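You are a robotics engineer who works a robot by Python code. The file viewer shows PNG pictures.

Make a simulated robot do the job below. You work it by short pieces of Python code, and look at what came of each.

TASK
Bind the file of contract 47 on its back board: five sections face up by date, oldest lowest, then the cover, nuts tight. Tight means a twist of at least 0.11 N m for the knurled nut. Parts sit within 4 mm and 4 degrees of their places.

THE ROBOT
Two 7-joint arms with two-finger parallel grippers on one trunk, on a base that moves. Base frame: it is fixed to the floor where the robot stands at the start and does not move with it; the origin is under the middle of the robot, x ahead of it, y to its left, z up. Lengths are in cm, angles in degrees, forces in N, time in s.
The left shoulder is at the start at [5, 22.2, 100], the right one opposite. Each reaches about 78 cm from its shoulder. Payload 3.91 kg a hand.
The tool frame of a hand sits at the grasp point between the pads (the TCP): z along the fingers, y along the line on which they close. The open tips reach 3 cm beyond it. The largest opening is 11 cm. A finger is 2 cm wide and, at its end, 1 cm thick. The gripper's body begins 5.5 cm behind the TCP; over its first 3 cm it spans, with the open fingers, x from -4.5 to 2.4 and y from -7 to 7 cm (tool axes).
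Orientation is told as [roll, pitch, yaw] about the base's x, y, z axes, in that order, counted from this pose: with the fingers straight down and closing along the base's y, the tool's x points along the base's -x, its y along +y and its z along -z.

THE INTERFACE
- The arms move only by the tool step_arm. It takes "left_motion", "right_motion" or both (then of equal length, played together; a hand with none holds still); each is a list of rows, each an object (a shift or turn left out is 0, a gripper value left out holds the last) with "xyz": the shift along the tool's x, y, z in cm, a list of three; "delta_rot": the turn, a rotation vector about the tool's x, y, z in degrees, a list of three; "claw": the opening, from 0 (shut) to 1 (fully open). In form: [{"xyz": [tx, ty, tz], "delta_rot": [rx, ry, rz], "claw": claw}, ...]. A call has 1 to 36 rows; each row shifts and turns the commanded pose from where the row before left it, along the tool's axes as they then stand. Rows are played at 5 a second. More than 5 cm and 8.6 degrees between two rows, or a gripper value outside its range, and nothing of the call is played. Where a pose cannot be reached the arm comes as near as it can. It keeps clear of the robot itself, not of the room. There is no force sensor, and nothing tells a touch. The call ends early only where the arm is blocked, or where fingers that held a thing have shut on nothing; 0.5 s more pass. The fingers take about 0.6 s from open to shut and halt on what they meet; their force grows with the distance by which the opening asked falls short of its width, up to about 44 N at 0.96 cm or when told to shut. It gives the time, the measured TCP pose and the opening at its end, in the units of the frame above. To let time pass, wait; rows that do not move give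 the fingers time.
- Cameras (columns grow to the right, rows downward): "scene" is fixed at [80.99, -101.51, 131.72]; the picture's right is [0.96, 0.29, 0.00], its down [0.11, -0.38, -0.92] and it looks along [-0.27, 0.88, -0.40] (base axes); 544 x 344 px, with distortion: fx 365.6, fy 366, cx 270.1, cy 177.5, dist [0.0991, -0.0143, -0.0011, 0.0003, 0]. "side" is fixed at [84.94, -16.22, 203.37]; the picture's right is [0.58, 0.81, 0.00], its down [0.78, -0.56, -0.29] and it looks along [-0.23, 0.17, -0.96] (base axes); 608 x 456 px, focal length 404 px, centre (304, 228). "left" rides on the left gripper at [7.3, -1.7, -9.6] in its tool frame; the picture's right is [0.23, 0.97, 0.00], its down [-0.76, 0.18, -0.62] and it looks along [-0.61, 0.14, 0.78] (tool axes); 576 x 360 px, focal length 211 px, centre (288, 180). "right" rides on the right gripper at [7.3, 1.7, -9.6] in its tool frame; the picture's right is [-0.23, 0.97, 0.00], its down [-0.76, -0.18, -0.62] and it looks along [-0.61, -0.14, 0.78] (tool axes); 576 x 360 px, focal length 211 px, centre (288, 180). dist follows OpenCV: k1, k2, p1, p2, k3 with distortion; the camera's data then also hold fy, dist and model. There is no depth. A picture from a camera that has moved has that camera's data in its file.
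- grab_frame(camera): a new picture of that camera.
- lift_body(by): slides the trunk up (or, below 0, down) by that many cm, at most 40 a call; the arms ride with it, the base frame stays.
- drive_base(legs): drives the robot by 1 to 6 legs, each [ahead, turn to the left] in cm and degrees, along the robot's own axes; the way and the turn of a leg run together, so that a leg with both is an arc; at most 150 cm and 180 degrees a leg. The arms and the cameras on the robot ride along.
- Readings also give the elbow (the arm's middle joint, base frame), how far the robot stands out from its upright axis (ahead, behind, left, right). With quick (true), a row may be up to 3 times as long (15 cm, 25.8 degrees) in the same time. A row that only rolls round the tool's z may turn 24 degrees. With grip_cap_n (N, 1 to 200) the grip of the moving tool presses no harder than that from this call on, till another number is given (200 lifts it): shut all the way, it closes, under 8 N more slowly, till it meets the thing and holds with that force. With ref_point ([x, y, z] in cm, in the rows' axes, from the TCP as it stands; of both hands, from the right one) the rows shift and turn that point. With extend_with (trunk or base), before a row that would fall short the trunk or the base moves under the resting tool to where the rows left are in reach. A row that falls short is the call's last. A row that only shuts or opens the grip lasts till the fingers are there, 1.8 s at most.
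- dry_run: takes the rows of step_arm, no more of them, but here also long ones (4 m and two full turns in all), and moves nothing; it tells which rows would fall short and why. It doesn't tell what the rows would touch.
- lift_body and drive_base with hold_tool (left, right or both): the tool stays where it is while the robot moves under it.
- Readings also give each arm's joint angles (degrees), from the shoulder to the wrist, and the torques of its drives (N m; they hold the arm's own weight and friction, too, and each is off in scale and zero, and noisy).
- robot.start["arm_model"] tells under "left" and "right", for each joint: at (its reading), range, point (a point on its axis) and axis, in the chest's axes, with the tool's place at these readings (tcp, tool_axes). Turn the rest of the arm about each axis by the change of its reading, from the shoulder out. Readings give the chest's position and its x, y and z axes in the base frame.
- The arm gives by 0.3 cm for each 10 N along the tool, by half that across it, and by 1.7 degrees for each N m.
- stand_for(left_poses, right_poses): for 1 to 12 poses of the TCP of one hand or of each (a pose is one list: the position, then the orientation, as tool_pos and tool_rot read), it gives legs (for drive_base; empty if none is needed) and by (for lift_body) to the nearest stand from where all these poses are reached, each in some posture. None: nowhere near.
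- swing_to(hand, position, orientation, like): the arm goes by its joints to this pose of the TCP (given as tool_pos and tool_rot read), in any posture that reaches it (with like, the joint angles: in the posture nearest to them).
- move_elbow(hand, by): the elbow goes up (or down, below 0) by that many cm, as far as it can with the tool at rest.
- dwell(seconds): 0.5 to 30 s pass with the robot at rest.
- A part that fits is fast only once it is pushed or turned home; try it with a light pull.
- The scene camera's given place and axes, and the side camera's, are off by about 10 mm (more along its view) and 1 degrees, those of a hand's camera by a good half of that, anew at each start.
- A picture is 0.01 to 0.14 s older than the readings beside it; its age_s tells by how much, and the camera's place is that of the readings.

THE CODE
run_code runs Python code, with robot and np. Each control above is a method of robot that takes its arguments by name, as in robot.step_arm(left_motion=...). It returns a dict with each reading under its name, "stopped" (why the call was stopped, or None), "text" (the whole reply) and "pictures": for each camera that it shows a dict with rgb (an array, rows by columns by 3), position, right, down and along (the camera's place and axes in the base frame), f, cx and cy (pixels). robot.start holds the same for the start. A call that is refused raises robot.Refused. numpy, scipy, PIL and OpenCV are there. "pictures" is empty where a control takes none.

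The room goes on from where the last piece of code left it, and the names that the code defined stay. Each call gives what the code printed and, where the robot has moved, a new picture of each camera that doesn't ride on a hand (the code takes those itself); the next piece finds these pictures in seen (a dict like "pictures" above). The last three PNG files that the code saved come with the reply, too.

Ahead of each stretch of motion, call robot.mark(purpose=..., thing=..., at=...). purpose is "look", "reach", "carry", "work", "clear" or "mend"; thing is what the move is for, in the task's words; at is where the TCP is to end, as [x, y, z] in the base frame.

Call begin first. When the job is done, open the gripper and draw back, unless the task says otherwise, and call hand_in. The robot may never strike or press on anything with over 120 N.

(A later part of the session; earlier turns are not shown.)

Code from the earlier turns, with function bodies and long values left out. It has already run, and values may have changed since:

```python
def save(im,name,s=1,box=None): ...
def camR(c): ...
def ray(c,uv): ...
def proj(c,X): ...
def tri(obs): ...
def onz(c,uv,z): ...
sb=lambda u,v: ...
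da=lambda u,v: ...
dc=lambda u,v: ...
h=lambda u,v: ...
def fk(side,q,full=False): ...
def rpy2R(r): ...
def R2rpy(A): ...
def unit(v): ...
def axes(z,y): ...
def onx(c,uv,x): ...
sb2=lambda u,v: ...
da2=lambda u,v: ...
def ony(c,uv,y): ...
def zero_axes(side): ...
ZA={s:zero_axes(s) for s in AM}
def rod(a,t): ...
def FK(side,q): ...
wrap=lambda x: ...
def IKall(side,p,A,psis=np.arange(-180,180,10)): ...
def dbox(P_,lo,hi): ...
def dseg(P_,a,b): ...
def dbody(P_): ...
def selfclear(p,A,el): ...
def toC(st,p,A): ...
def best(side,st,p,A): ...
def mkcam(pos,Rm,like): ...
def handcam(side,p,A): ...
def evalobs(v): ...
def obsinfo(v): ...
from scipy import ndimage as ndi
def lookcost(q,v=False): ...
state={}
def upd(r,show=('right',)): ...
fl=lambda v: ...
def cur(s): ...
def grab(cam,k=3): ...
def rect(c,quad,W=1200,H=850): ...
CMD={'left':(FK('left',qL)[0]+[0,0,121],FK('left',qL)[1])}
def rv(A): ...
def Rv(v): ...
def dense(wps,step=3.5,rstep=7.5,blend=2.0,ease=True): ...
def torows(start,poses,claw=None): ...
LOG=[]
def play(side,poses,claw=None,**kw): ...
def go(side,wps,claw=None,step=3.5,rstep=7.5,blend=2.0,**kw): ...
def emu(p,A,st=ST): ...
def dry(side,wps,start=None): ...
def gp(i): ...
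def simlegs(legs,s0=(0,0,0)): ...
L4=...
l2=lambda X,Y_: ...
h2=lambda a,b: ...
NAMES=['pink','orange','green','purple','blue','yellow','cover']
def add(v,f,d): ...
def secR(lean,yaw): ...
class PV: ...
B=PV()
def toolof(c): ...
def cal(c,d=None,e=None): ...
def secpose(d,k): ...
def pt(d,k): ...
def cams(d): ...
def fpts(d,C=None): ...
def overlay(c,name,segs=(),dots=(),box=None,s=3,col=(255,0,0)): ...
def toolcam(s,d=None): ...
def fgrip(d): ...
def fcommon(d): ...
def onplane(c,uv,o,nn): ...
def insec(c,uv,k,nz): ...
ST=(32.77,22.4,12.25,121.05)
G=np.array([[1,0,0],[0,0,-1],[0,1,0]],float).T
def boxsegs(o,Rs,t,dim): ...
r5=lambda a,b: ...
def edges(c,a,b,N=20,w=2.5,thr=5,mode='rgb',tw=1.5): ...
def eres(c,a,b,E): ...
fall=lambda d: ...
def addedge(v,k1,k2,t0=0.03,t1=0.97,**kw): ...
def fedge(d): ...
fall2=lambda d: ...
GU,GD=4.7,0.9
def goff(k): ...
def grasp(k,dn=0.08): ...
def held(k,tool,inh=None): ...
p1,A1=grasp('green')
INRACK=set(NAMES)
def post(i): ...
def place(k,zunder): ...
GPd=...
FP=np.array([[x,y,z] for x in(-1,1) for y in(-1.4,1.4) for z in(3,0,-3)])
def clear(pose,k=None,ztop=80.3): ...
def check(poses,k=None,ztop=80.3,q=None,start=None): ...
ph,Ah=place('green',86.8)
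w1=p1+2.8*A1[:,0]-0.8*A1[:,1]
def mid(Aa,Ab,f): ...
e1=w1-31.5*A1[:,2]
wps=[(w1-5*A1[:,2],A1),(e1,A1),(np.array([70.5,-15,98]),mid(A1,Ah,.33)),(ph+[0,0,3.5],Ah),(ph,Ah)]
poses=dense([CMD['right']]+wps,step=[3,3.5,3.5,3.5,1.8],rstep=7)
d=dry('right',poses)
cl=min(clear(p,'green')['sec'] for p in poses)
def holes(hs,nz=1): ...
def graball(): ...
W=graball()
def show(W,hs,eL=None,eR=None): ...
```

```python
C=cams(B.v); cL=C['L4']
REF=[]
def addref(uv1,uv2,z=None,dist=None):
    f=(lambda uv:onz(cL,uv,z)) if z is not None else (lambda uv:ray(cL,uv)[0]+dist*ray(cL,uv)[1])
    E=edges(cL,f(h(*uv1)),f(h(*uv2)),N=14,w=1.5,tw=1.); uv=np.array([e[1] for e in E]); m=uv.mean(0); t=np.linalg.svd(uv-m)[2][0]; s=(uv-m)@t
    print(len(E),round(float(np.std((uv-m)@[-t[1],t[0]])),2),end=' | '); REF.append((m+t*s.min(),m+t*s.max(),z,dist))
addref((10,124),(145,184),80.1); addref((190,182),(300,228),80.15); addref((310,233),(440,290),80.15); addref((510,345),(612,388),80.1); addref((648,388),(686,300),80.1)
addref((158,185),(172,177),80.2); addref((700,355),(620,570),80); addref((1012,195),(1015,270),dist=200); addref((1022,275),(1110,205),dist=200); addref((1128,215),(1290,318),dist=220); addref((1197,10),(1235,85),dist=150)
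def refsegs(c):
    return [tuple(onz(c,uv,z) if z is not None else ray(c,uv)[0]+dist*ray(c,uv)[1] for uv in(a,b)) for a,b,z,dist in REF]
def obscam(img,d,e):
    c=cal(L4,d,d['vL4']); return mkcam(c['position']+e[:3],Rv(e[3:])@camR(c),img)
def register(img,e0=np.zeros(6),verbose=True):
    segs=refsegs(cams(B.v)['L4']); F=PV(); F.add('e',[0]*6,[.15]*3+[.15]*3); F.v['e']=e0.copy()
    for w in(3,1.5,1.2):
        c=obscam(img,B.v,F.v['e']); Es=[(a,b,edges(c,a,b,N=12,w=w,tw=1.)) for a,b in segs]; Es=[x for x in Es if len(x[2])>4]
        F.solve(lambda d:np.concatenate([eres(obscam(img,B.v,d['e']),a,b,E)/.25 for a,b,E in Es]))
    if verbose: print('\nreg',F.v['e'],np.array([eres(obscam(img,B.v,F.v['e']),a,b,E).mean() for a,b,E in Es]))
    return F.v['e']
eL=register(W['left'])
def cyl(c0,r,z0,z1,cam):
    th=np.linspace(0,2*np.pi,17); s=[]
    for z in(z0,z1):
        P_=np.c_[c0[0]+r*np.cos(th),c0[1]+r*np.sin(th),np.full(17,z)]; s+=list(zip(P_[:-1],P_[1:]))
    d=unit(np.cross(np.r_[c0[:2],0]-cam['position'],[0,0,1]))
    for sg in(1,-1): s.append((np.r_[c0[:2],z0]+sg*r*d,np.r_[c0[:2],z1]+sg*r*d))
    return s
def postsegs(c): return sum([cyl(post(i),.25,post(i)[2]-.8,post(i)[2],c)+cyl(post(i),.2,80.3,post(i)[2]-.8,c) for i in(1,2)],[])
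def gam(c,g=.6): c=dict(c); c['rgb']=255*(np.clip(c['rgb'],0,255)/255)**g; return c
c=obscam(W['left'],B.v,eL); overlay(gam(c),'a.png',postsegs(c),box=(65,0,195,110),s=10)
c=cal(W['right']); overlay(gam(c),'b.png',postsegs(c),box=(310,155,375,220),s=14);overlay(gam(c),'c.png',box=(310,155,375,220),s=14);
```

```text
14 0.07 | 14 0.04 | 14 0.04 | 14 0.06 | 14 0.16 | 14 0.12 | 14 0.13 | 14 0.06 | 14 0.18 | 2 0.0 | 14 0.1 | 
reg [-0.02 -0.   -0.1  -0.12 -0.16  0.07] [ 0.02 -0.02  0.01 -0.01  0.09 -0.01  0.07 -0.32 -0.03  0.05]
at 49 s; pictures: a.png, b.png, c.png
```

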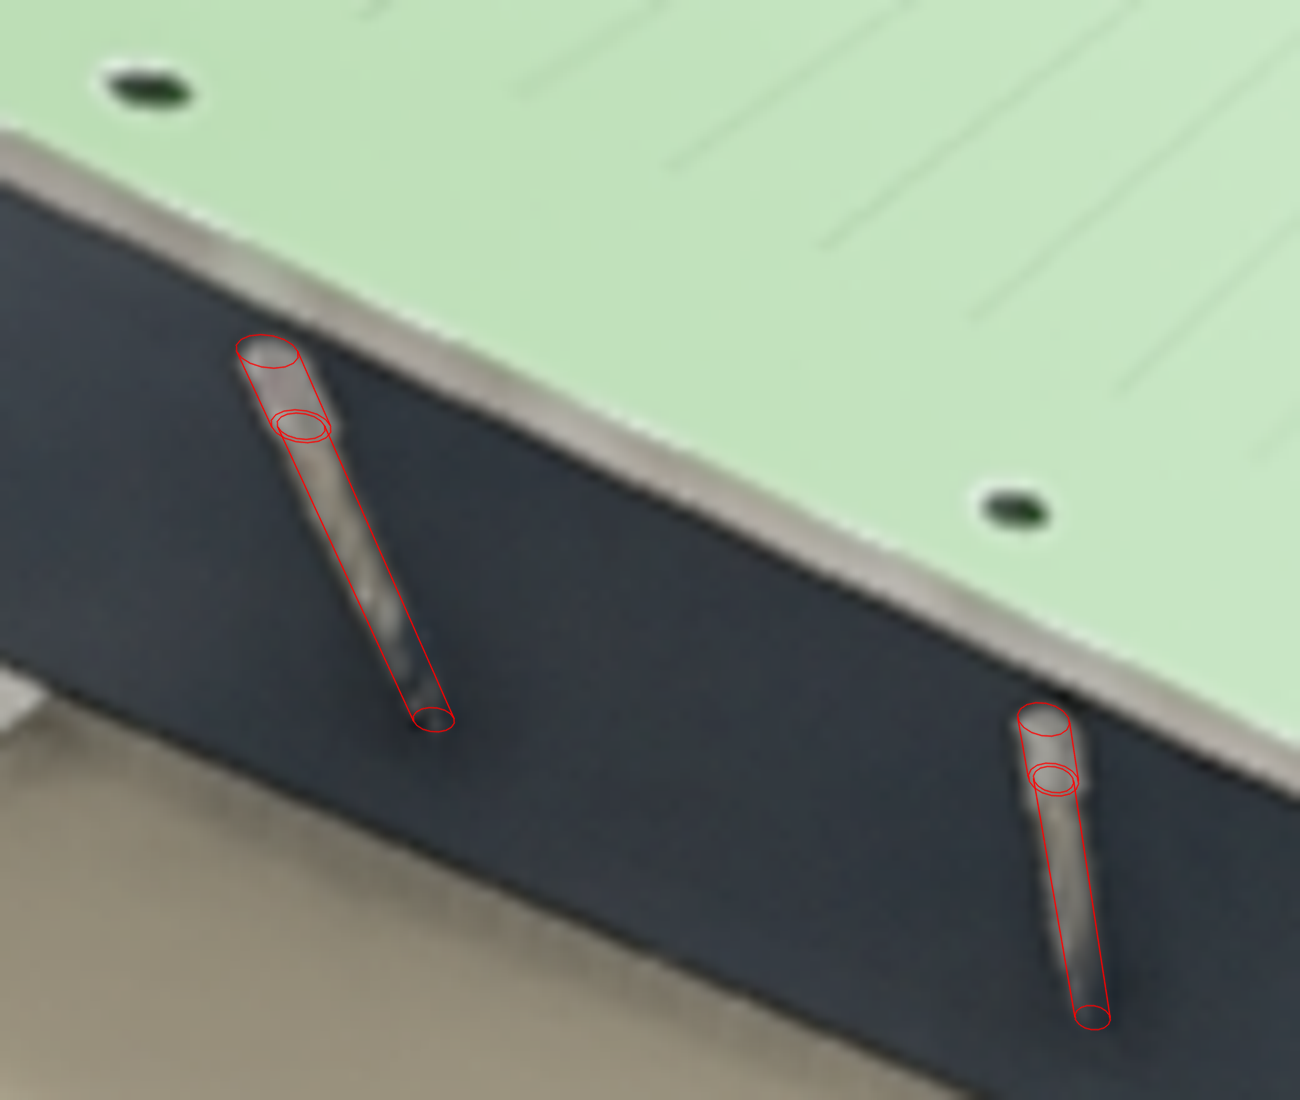

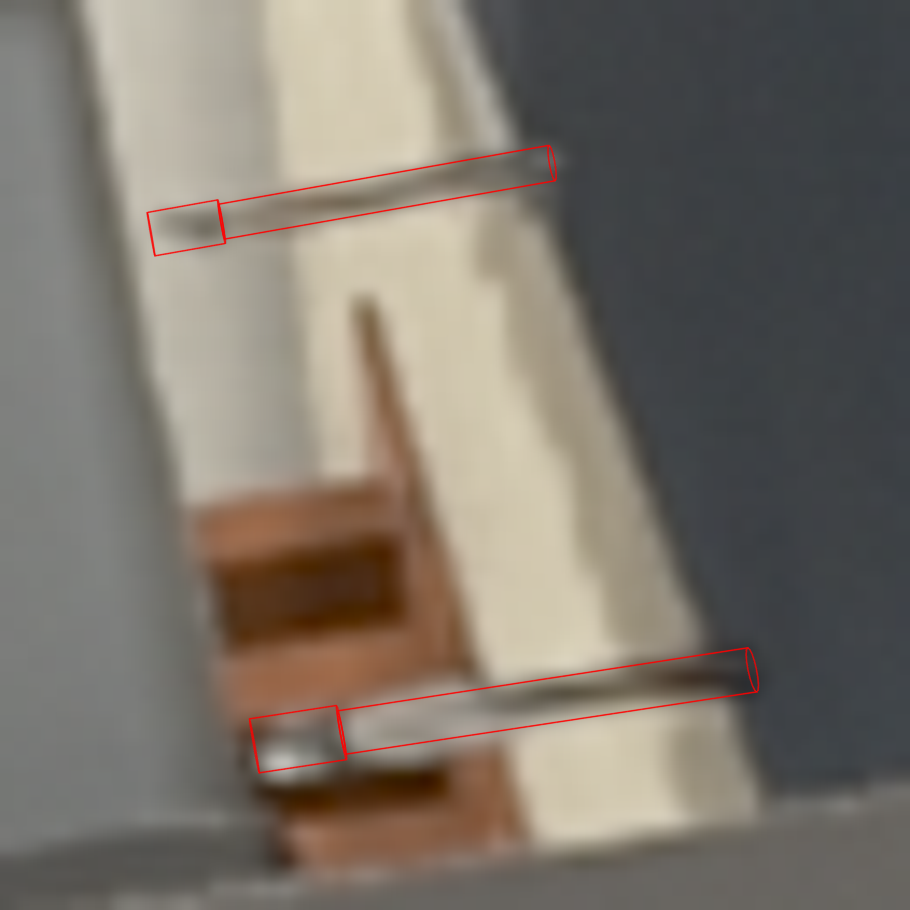

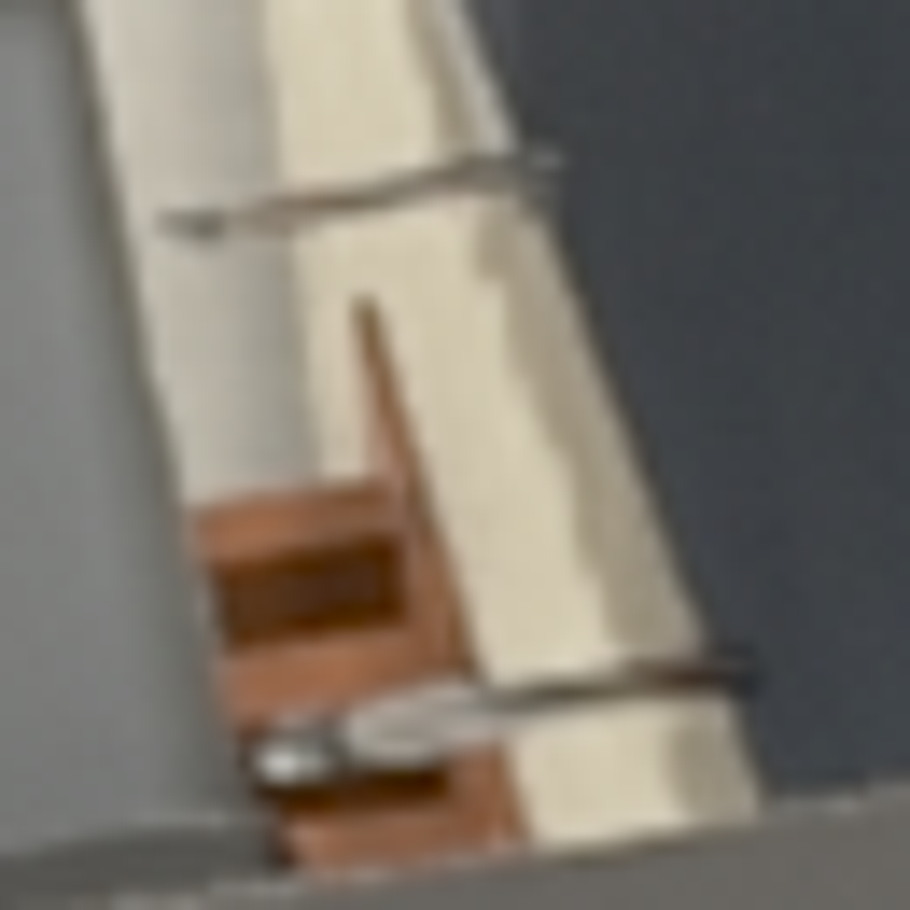

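```python
def corner(hs,c):
    o,Rs,t,(H,W_,e)=hs; return o+Rs@[H/2*(1 if c[0]=='T' else -1),W_/2*(1 if c[1]=='L' else -1),t/2*(1 if c[2]=='f' else -1)]
def blob(c,X,Rs,r=.3,sign=1):
    """centre of a dark round mark near X in the section's plane"""
    g=c['rgb'].astype(np.float32).mean(2); s=np.arange(-1.1,1.101,.025); U,V_=np.meshgrid(s,s)
    uv=proj(c,X+U.reshape(-1,1)*Rs[:,0]+V_.reshape(-1,1)*Rs[:,1])-.5
    I=ndi.map_coordinates(g,[uv[:,1],uv[:,0]],order=1,mode='nearest').reshape(U.shape)*sign
    J=ndi.gaussian_filter(I,6); J[np.hypot(U,V_)>.7]=1e9; i=np.unravel_index(np.argmin(J),J.shape); cu,cv=U[i],V_[i]
    for _ in range(3):
        rr=np.hypot(U-cu,V_-cv); bg=np.median(I[(rr>r+.08)&(rr<r+.25)]); w=np.clip(bg-I-.3*(bg-J[i]),0,None)*(rr<r+.15); cu,cv=(w*U).sum()/w.sum(),(w*V_).sum()/w.sum()
    return proj(c,X+cu*Rs[:,0]+cv*Rs[:,1])
SEG=[('left','BRf','BLf',.03,.8),('left','BRb','BLb',.03,.8),('left','BRf','TRf',.03,.55),
     ('scene','TRb','TLb',.15,.95),('scene','BRf','BLf',.05,.95),('scene','BLf','TLf',.1,.9),('scene','BRf','TRf',.05,.4),
     ('side','BRf','BLf',.05,.95),('side','TRf','TLf',.05,.95),('side','BLf','TLf',.05,.95),('side','BRf','TRf',.05,.55),
     ('right','BRb','TRb',.8,.98),('right','BRf','TRf',.83,.98),('right','TRb','TLb',.02,.8),('right','BLb','TLb',.3,.97)]
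SIG={'left':.25,'scene':.3,'side':.3,'right':.6}
def wcams(W,d,eL,eR): return {'left':obscam(W['left'],d,eL),'right':cal(W['right'],d,eR),'scene':cal(W['scene'],d),'side':cal(W['side'],d)}
def measure(W,k,Cw,hs,w,useholes=True):
    M=[]
    for v,a,b,t0,t1 in SEG:
        if k=='cover' and (v,a)in[('left','BRf')] and b=='BLf': continue
        A_,B_=corner(hs,a),corner(hs,b); E=edges(Cw[v],A_+t0*(B_-A_),A_+t1*(B_-A_),N=16,w=w*(2 if v=='right' else 1))
        if len(E)>4: M.append((v,a,b,[(t0+t*(t1-t0),uv) for t,uv in E]))
    Hs=[(v,i,blob(Cw[v],holes(hs)[i],hs[1])) for v in('left','side') for i in(0,1)] if useholes else []
    return M,[x for x in Hs if np.isfinite(x[2]).all()]
def mres(Cw,hs,M,Hs):
    return np.concatenate([eres(Cw[v],corner(hs,a),corner(hs,b),E)/(SIG[v]*np.sqrt(len(E)/2)) for v,a,b,E in M]+[(proj(Cw[v],holes(hs)[i])-uv)/.2 for v,i,uv in Hs])
def report(Cw,hs,M,Hs):
    print([(v,a+b,round(float(eres(Cw[v],corner(hs,a),corner(hs,b),E).mean()),2)) for v,a,b,E in M]); print([(v,(proj(Cw[v],holes(hs)[i])-uv).round(2)) for v,i,uv in Hs])
    for i in(0,1): print('hole',i+1,'underside - post tip',holes(hs,-1)[i]-post(i+1))
    print('tilt',rv(hs[1]@G@place('green',0)[1].T))
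def fitheld(W,k,inh0=None,useholes=True,ws=(2,1.3,1.)):
    eL=register(W['left'],verbose=False); F=PV(); F.add('inh',[0]*6,[.4,.05,.4,.6,1,.6]); F.add('eR',[0]*6,[.08]*3+[.1]*3)
    if inh0 is not None: F.v['inh']=inh0.copy()
    def hsof(d): p,A=toolof(W['right']); return held(k,(p+d['eR'][:3],Rv(d['eR'][3:])@A),d['inh'])
    for w in ws:
        M,Hs=measure(W,k,wcams(W,B.v,eL,F.v['eR']),hsof(F.v),w,useholes); F.solve(lambda d:mres(wcams(W,B.v,eL,d['eR']),hsof(d),M,Hs))
    hs=hsof(F.v); print('eL',eL,'inh',F.v['inh'],'eR',F.v['eR']); report(wcams(W,B.v,eL,F.v['eR']),hs,M,Hs)
    return dict(W=W,k=k,hs=hs,eL=eL,eR=F.v['eR'],inh=F.v['inh'],M=M,Hs=Hs,cmd=CMD['right'])
f1=fitheld(W,'green')
# joint refinement with the posts as seen in these pictures
PO=[('left','p2t',(65+26.7,35.4),.2),('left','p2b',(65+43.1,72.0),.4),('left','p1t',(65+104.5,72.0),.2),('left','p1b',(65+108.9,101.8),.4),('right','p2t',(310+157/14,155+230/14),.4),('right','p2b',(310+560/14,155+162/14),.4),('right','p1t',(310+252/14,155+753/14),.4),('right','p1b',(310+758/14,155+673/14),.4)]
B.add('inh1',[0]*6,[.4,.05,.4,.6,1,.6]); B.add('eR1',[0]*6,[.08]*3+[.1]*3); B.v['inh1']=f1['inh'].copy(); B.v['eR1']=f1['eR'].copy()
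def hs1(d):
    p,A=toolof(W1['right']); p=p+d['eR1'][:3]; A=Rv(d['eR1'][3:])@A; Rs=A@Rv(d['inh1'][3:])@G.T; return p+A@d['inh1'][:3]-Rs@[GU,-14.85+GD,0],Rs,d['green'][5],d['dim']
W1=W
def fw1(d):
    Cw=wcams(W1,d,f1['eL'],d['eR1']); return np.r_[mres(Cw,hs1(d),f1['M'],f1['Hs']),np.concatenate([(proj(Cw[v],d[k])-uv)/s for v,k,uv,s in PO])]
r=B.solve(lambda d:np.r_[fall2(d),fw1(d)]); print(r.cost)
for k in('scene','side','left','right','p1t','p2t','p1b','dim','inh1','eR1','nut1','nut2'): print(k,B.v[k],B.sd[k])
report(wcams(W1,B.v,f1['eL'],B.v['eR1']),hs1(B.v),f1['M'],f1['Hs'])
f=fitheld(W,'green',B.v['inh1']); show(W,f['hs'],B.v['vL4'],f['eR'])
overlay(obscam(W['left'],B.v,f['eL']),'a.png',boxsegs(*f['hs']),holes(f['hs']),box=(0,0,340,170),s=4);
```

```text
eL [-0.02 -0.   -0.1  -0.12 -0.16  0.07] inh [-0.07 -0.02 -0.01 -0.08 -0.14 -0.13] eR [-0.01 -0.04 -0.04  0.   -0.01 -0.02]
[('left', 'BRfBLf', -0.17), ('left', 'BRbBLb', -0.06), ('left', 'BRfTRf', 0.24), ('scene', 'TRbTLb', 0.11), ('scene', 'BRfBLf', -0.12), ('scene', 'BLfTLf', -0.2), ('scene', 'BRfTRf', -0.09), ('side', 'BRfBLf', 0.04), ('side', 'TRfTLf', 0.37), ('side', 'BLfTLf', -0.04), ('side', 'BRfTRf', 0.18), ('right', 'BRbTRb', -0.5), ('right', 'BRfTRf', 0.39), ('right', 'TRbTLb', 0.14), ('right', 'BLbTLb', -0.03)]
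[('left', array([0.05, 0.1 ])), ('left', array([0.15, 0.06])), ('side', array([ 0.34, -0.1 ])), ('side', array([ 0.39, -0.04]))]
hole 1 underside - post tip [-0.11  0.03  1.9 ]
hole 2 underside - post tip [-0.11  0.07  1.9 ]
tilt [-0.32  0.02  0.21]
130.6271832056416
scene [ 0.12 -1.01  1.05 -0.24  0.41  0.52] [0.3  0.18 0.3  0.13 0.13 0.13]
side [-0.   -0.7   0.52 -0.07 -0.21 -0.37] [0.34 0.27 0.16 0.13 0.16 0.1 ]
left [-0.45 -0.11  1.05 -0.08 -0.11 -0.41] [0.04 0.03 0.05 0.07 0.1  0.08]
right [-0.88 -0.03  0.45  0.03  0.31 -0.17] [0.04 0.03 0.05 0.07 0.08 0.08]
p1t [66.81  3.32 84.79] [0.05 0.06 0.06]
p2t [74.81  3.11 84.78] [0.06 0.06 0.06]
p1b [66.81  3.32 80.31] [0.06 0.06 0.06]
dim [21.   29.7   1.23] [0.02 0.02 0.02]
inh1 [-0.07 -0.01 -0.03 -0.12 -0.13 -0.14] [0.05 0.02 0.08 0.12 0.14 0.17]
eR1 [ 0.   -0.02  0.01  0.03 -0.02 -0.  ] [0.06 0.05 0.06 0.09 0.09 0.09]
nut1 [ 55.17 -26.79  80.69] [0.09 0.1  0.1 ]
nut2 [ 60.75 -50.92  80.69] [0.15 0.14 0.1 ]
[('left', 'BRfBLf', -0.04), ('left', 'BRbBLb', 0.02), ('left', 'BRfTRf', 0.08), ('scene', 'TRbTLb', 0.07), ('scene', 'BRfBLf', -0.09), ('scene', 'BLfTLf', -0.12), ('scene', 'BRfTRf', -0.1), ('side', 'BRfBLf', -0.11), ('side', 'TRfTLf', 0.12), ('side', 'BLfTLf', -0.06), ('side', 'BRfTRf', 0.04), ('right', 'BRbTRb', -0.41), ('right', 'BRfTRf', 0.36), ('right', 'TRbTLb', 0.17), ('right', 'BLbTLb', -0.25)]
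[('left', array([0.09, 0.04])), ('left', array([-0.03, -0.03])), ('side', array([ 0.08, -0.05])), ('side', array([0.16, 0.03]))]
hole 1 underside - post tip [-0.12  0.04  1.93]
hole 2 underside - post tip [-0.12  0.08  1.94]
tilt [-0.3   0.05  0.22]
eL [-0.02 -0.   -0.1  -0.12 -0.16  0.07] inh [-0.07 -0.02 -0.01 -0.09 -0.15 -0.08] eR [-0.02 -0.03 -0.01  0.    0.01 -0.02]
[('left', 'BRfBLf', -0.04), ('left', 'BRbBLb', 0.01), ('left', 'BRfTRf', 0.09), ('scene', 'TRbTLb', 0.02), ('scene', 'BRfBLf', -0.1), ('scene', 'BLfTLf', -0.12), ('scene', 'BRfTRf', -0.09), ('side', 'BRfBLf', -0.11), ('side', 'TRfTLf', 0.12), ('side', 'BLfTLf', -0.05), ('side', 'BRfTRf', 0.05), ('right', 'BRbTRb', -0.42), ('right', 'BRfTRf', 0.39), ('right', 'TRbTLb', 0.11), ('right', 'BLbTLb', -0.1)]
[('left', array([0.1 , 0.05])), ('left', array([-0.03, -0.01])), ('side', array([ 0.08, -0.05])), ('side', array([0.16, 0.04]))]
hole 1 underside - post tip [-0.12  0.04  1.93]
hole 2 underside - post tip [-0.12  0.08  1.93]
tilt [-0.27  0.05  0.23]
at 49 s; pictures: b.png, c.png, a.png
```

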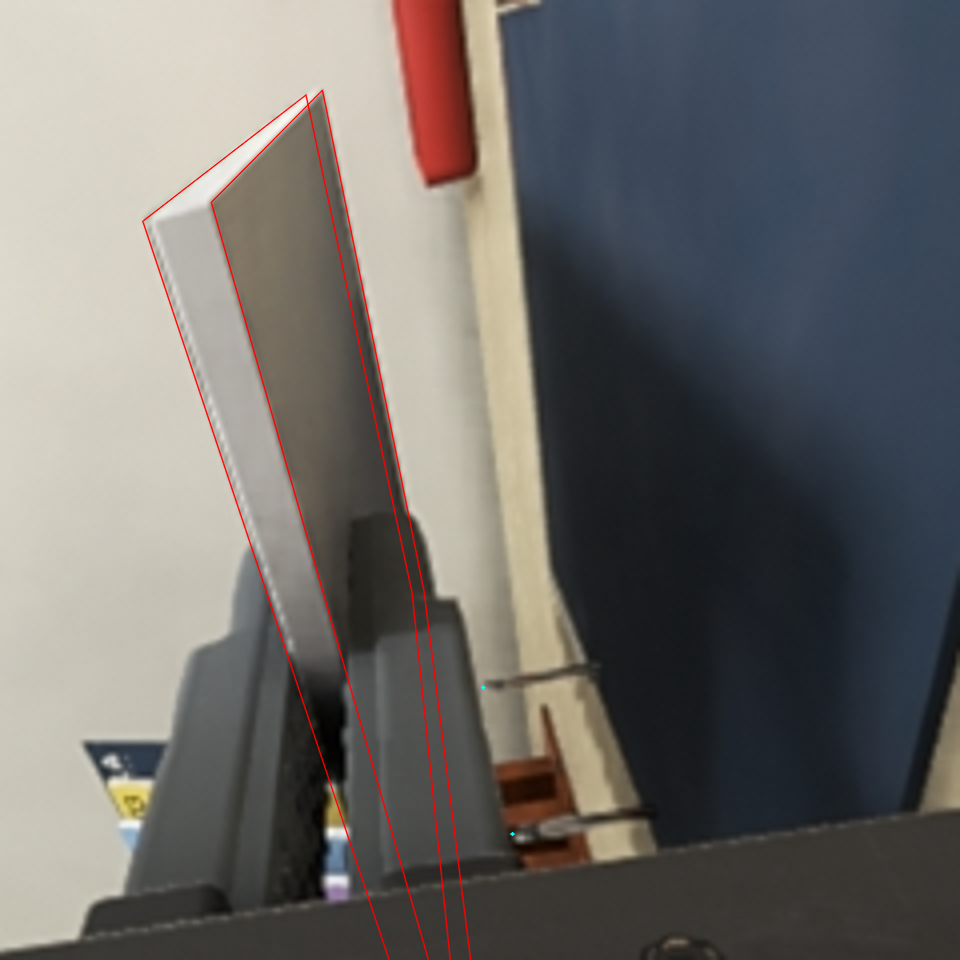

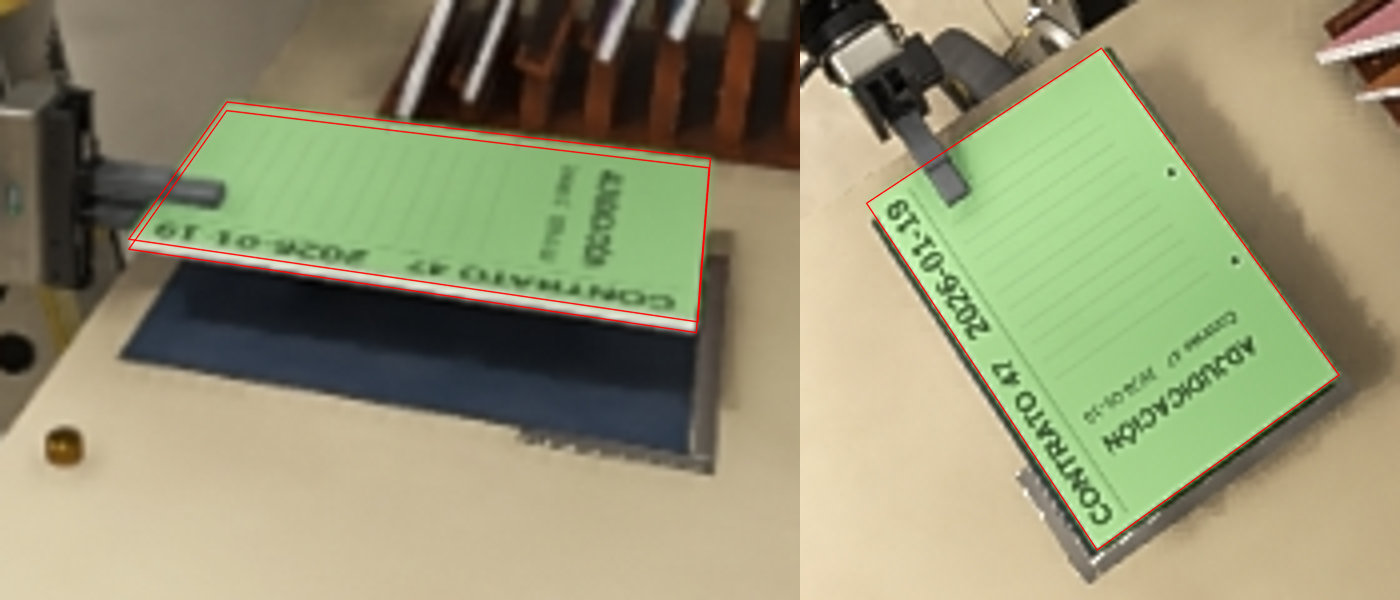

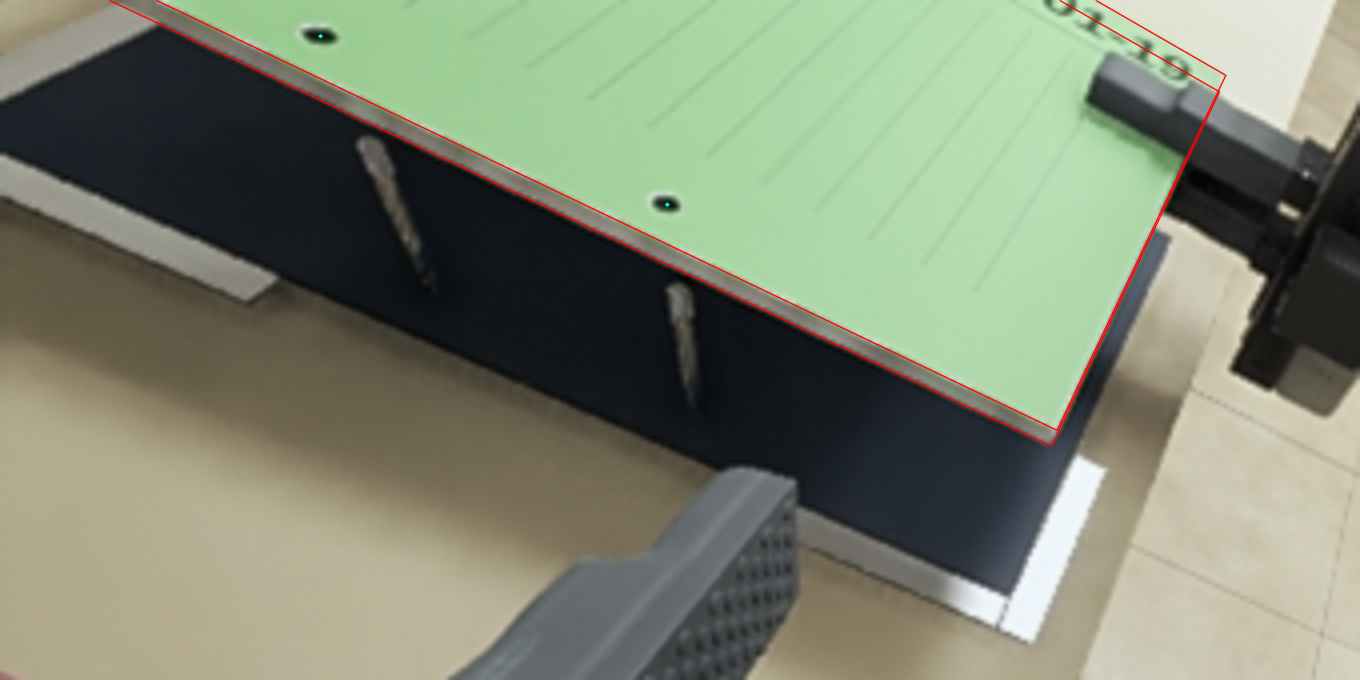

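```python
def target(f,zunder):
    """commanded tool pose that puts the fitted section's underside at that height on the posts"""
    o,Rs=f['hs'][:2]; o2,Rs2=held(f['k'],place(f['k'],zunder))[:2]; dR=Rs2@Rs.T; p,A=f['cmd']
    return o2+dR@(p-o),dR@A
r=go('right',[target(f,85.4),target(f,84.1)],step=[.8,.5])
W=graball(); f2=fitheld(W,'green',f['inh'],useholes=False)
def show(f,lines=True):
    W=f['W']; hs=f['hs']; Cw=wcams(W,B.v,f['eL'],f['eR']); sg=boxsegs(*hs) if lines else []
    overlay(Cw['left'],'a.png',sg,box=(0,0,340,170),s=4)
    a=overlay(Cw['scene'],None,sg,box=(250,150,410,270),s=5);b=overlay(Cw['side'],None,sg[:4],box=(230,210,380,360),s=4); save(np.hstack([a,b]),'c.png')
    overlay(Cw['right'],'b.png',sg,box=(200,0,440,240),s=3)
show(f2)
```

```text
t 50.5 right [56.47, -10.62, 84.57] [-89.9, -0.1, 88.4] open 0.56 q [-16.8, 66.9, -83.1, 104.9, 92.6, 104.8, -125.8] el [44.36, -25.17, 108.14]
  read-cmd [-0.12 -0.2   0.15] [-0.16  0.15  0.05] chest [32.8, 22.47, 121.16] tq [0.04, 7.32, 1.29, 2.78, -1.04, 1.62, 0.11]
eL [ 0.01  0.01 -0.06 -0.06 -0.1   0.03] inh [-0.08 -0.02  0.   -0.09 -0.14 -0.02] eR [-0.02  0.04  0.    0.    0.02 -0.01]
[('left', 'BRfBLf', 0.03), ('left', 'BRbBLb', -0.03), ('left', 'BRfTRf', 0.02), ('scene', 'TRbTLb', 0.03), ('scene', 'BRfBLf', 0.06), ('scene', 'BLfTLf', -0.1), ('scene', 'BRfTRf', 0.13), ('side', 'BRfBLf', -0.17), ('side', 'TRfTLf', 0.04), ('side', 'BLfTLf', -0.04), ('side', 'BRfTRf', 0.03), ('right', 'BRbTRb', -0.36), ('right', 'BRfTRf', 0.41), ('right', 'TRbTLb', 0.0), ('right', 'BLbTLb', -0.16)]
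[]
hole 1 underside - post tip [ 0.02 -0.11 -0.62]
hole 2 underside - post tip [ 0.01 -0.11 -0.63]
tilt [ 0.12  0.17 -0.07]
at 51 s; pictures: scene, side, a.png, c.png, b.png
```

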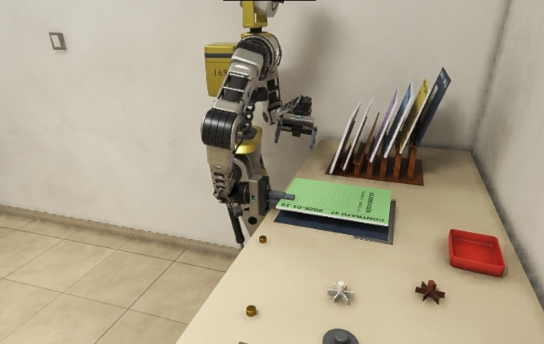

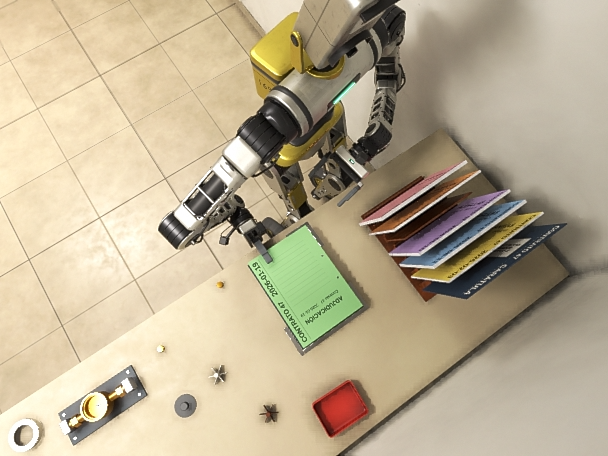

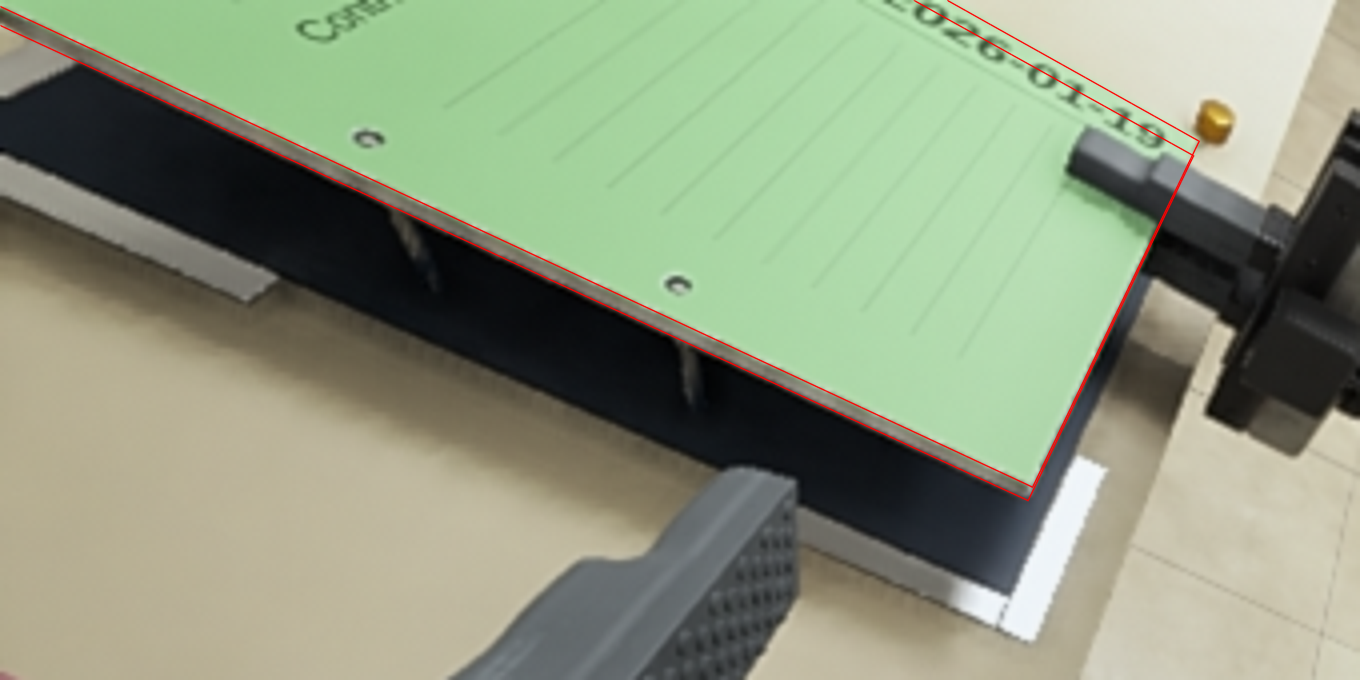

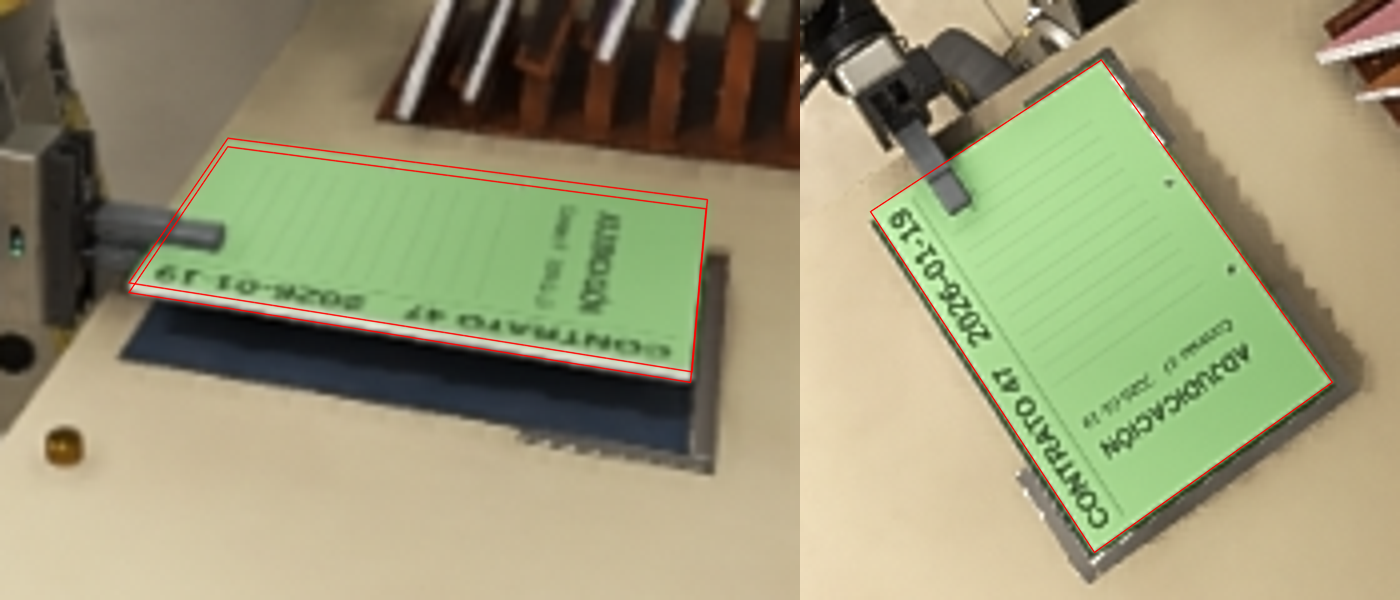

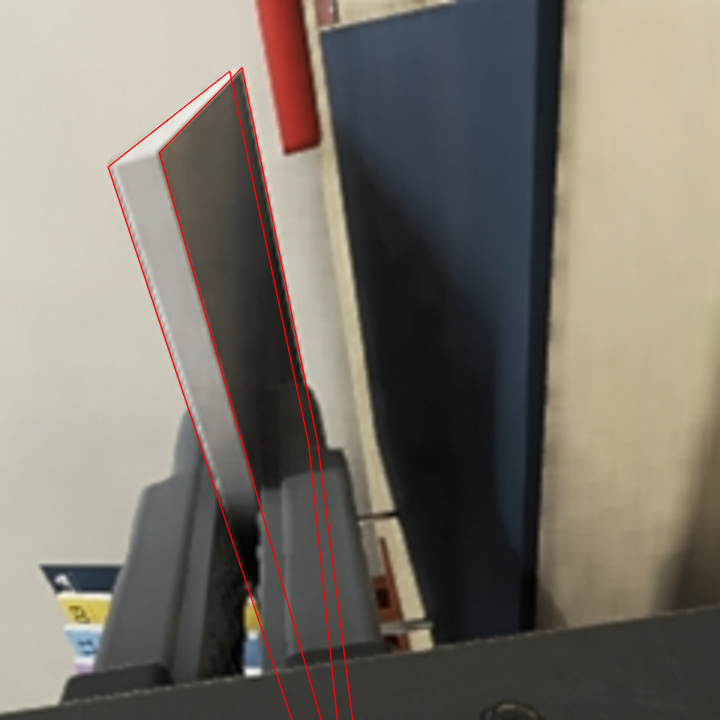

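```python
r=go('right',[target(f2,83.6),target(f2,82.45)],step=.7)
W=graball(); f3=fitheld(W,'green',f['inh'],useholes=False)
ok=abs(holes(f3['hs'],-1)[1][2]-82.45)<.25
if ok:
    p,A=CMD['right']; robot.mark(purpose='clear',thing='oldest section (green, 2026-01-19)',at=fl(p-5.2*A[:,2]))
    r=play('right',[CMD['right']],claw=1.4/11)
    f3['W']=graball()
show(f3)
```

```text
t 51.7 right [56.6, -10.46, 83.05] [-91.8, -2.4, 88.3] open 0.57 q [-16.4, 63.4, -82.4, 99.9, 92.0, 105.3, -122.3] el [44.05, -24.34, 106.53]
  read-cmd [ 0.01 -0.14  0.35] [ 2.2  -1.65 -0.16] chest [32.75, 22.47, 121.17] tq [-1.3, 6.58, -0.85, 1.23, 0.07, -0.79, -0.94]
eL [-0.01 -0.01 -0.06 -0.04 -0.1   0.02] inh [-0.09 -0.   -0.03  0.33 -0.13  0.84] eR [-0.02  0.04 -0.02  0.02  0.02 -0.02]
[('left', 'BRfBLf', 0.01), ('left', 'BRbBLb', -0.01), ('left', 'BRfTRf', 0.02), ('scene', 'TRbTLb', 0.11), ('scene', 'BRfBLf', -0.06), ('scene', 'BLfTLf', -0.02), ('scene', 'BRfTRf', -0.11), ('side', 'BRfBLf', -0.16), ('side', 'TRfTLf', 0.04), ('side', 'BLfTLf', -0.03), ('side', 'BRfTRf', 0.16), ('right', 'BRbTRb', -0.21), ('right', 'BRfTRf', 0.26), ('right', 'TRbTLb', 0.03), ('right', 'BLbTLb', -0.21)]
[]
hole 1 underside - post tip [ 0.09  0.01 -0.84]
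hole 2 underside - post tip [ 0.08 -0.03 -0.53]
tilt [ 3.25 -2.24 -0.23]
at 52 s; pictures: scene, side, a.png, c.png, b.png
```

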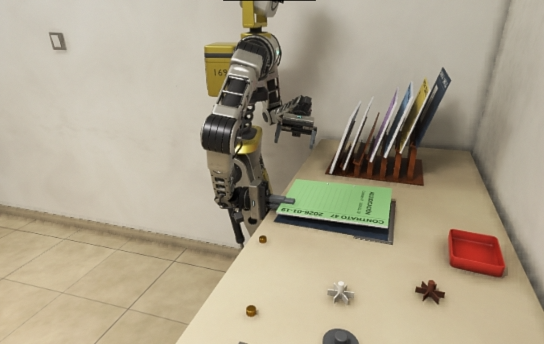

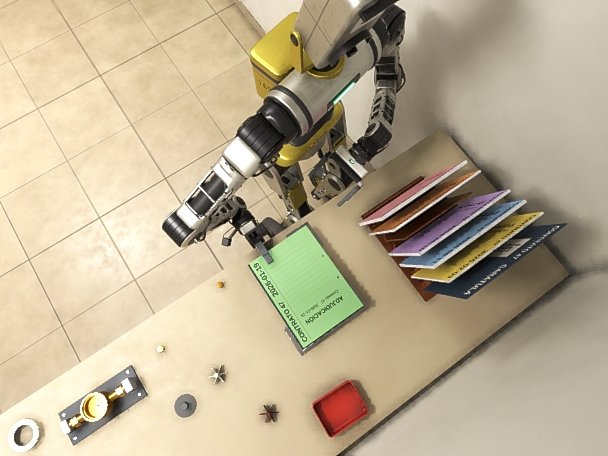

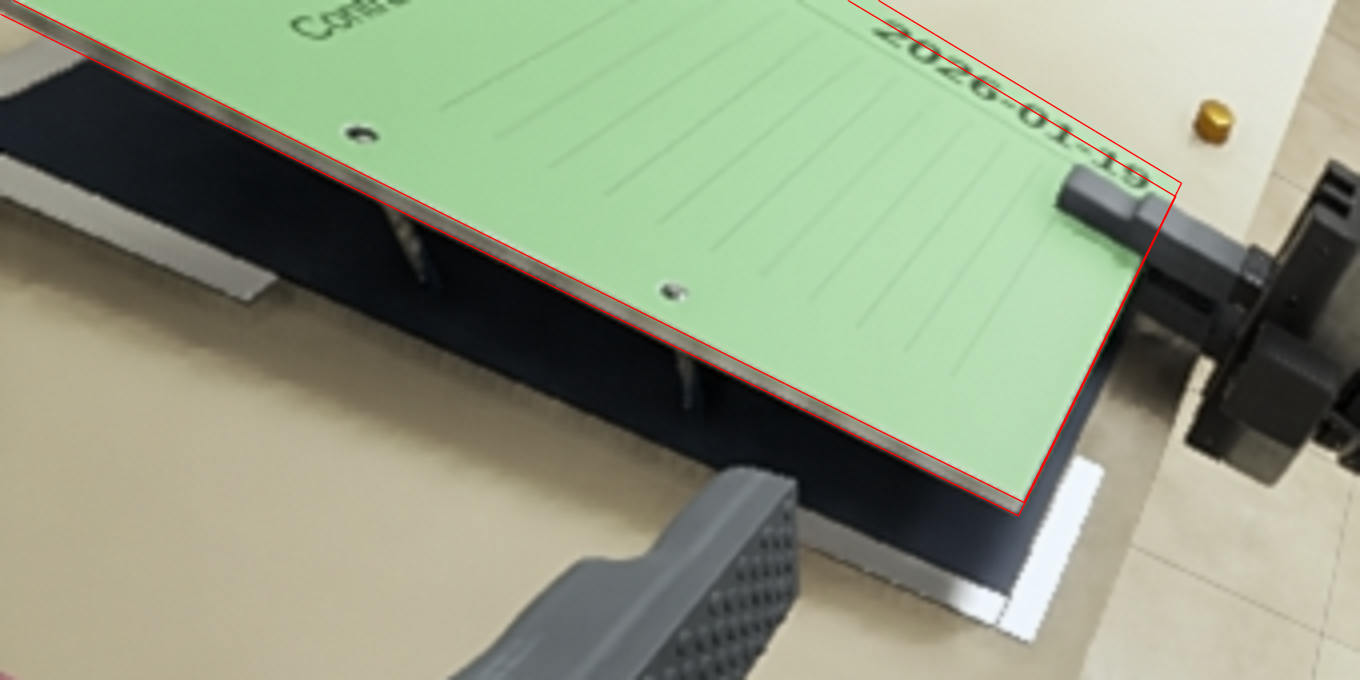

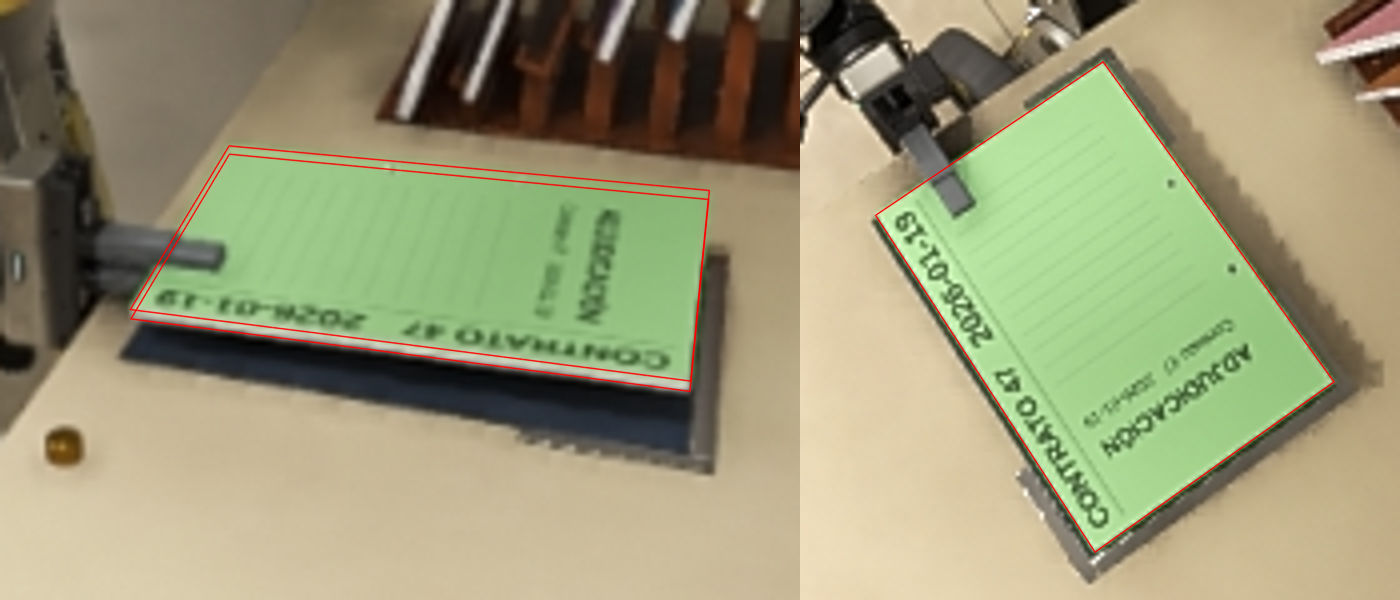

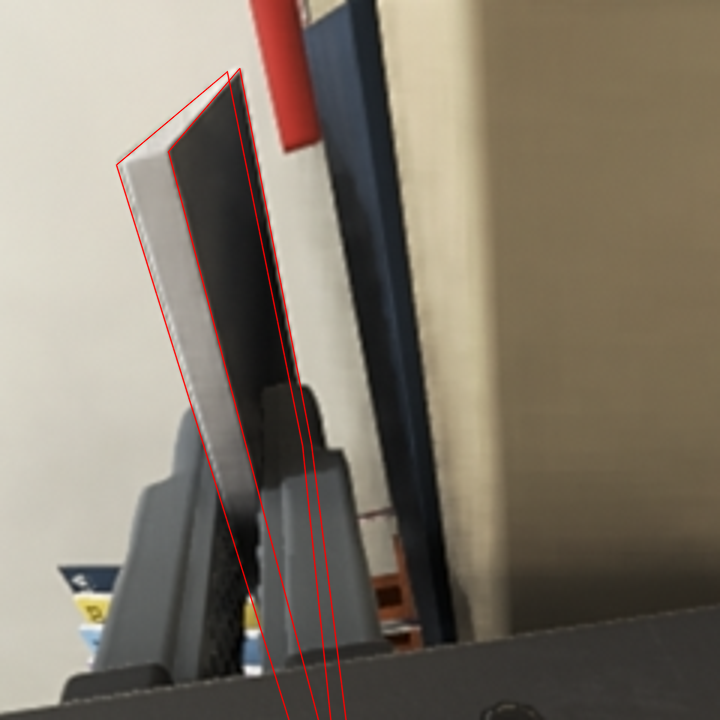

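```python
def jac(side,q,st=None):
    st=st or ST; a=ZA[side]; t=np.radians(q); T,A,sh,el,wr=FK(side,q); Rm=np.eye(3); J=[]; Rz=rod([0,0,1],np.radians(st[2]))
    for i,pp in enumerate([sh,sh,sh,el,wr,wr,wr]):
        ax=Rm@a[i]; J.append(np.r_[Rz@np.cross(ax,(T-pp)/100),Rz@ax]); Rm=Rm@rod(a[i],t[i])
    return np.array(J)
J=jac('right',state['right_joint angles']); dt=np.array(LOG[-1][2]['right_joint torques'])-LOG[-2][2]['right_joint torques']; print(dt)
for nm,X in [('p1',post(1)),('mid',(post(1)+post(2))/2)]:
    w=np.r_[[0,0,1],np.cross((X-cur('right')[0])/100,[0,0,1])]; m=-J@w; print(nm,m*10,dt/m)
Wt=1/np.array([.5,.5,.3,.3,.08,.1,.05]); print(np.linalg.lstsq(-J*Wt[:,None],dt*Wt,rcond=None)[0])
ims=[]
for ff in (f,f2,f3):
    c=obscam(ff['W']['left'],B.v,ff['eL']); sg=sum([cyl(post(i),.25,80.3,82.5,c) for i in(1,2)],[])
    ims.append(np.hstack([overlay(gam(c,.7),None,sg,[post(2)],box=(78,22,122,78),s=9),overlay(gam(c,.7),None,sg,[post(1)],box=(150,56,194,112),s=9),overlay(gam(c,.7),None,box=(236,108,284,164),s=9)]))
save(np.vstack(ims),'a.png')
ims=[]
for ff in (f,f2,f3):
    c=obscam(ff['W']['left'],B.v,ff['eL']); row=[]
    for X in holes(ff['hs'])[::-1]:
        a,b=proj(c,X).round().astype(int); b=max(b,8); row.append(overlay(c,None,box=(a-12,b-8,a+12,b+8),s=24))
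    ims.append(np.hstack(row))
save(np.vstack(ims),'b.png')
```

```text
[-1.34 -0.74 -2.14 -1.55  1.11 -2.41 -1.05]
p1 [-2.42 -0.34 -2.21 -2.35  1.92 -2.39 -1.41] [ 5.55 21.5   9.7   6.61  5.79 10.08  7.47]
mid [-2.8  -0.44 -2.56 -2.28  2.14 -2.72 -1.41] [ 4.78 17.01  8.34  6.81  5.19  8.86  7.46]
[-0.5  -1.61  8.27  1.03 -0.93 -0.33]
at 52 s; pictures: a.png, b.png
```

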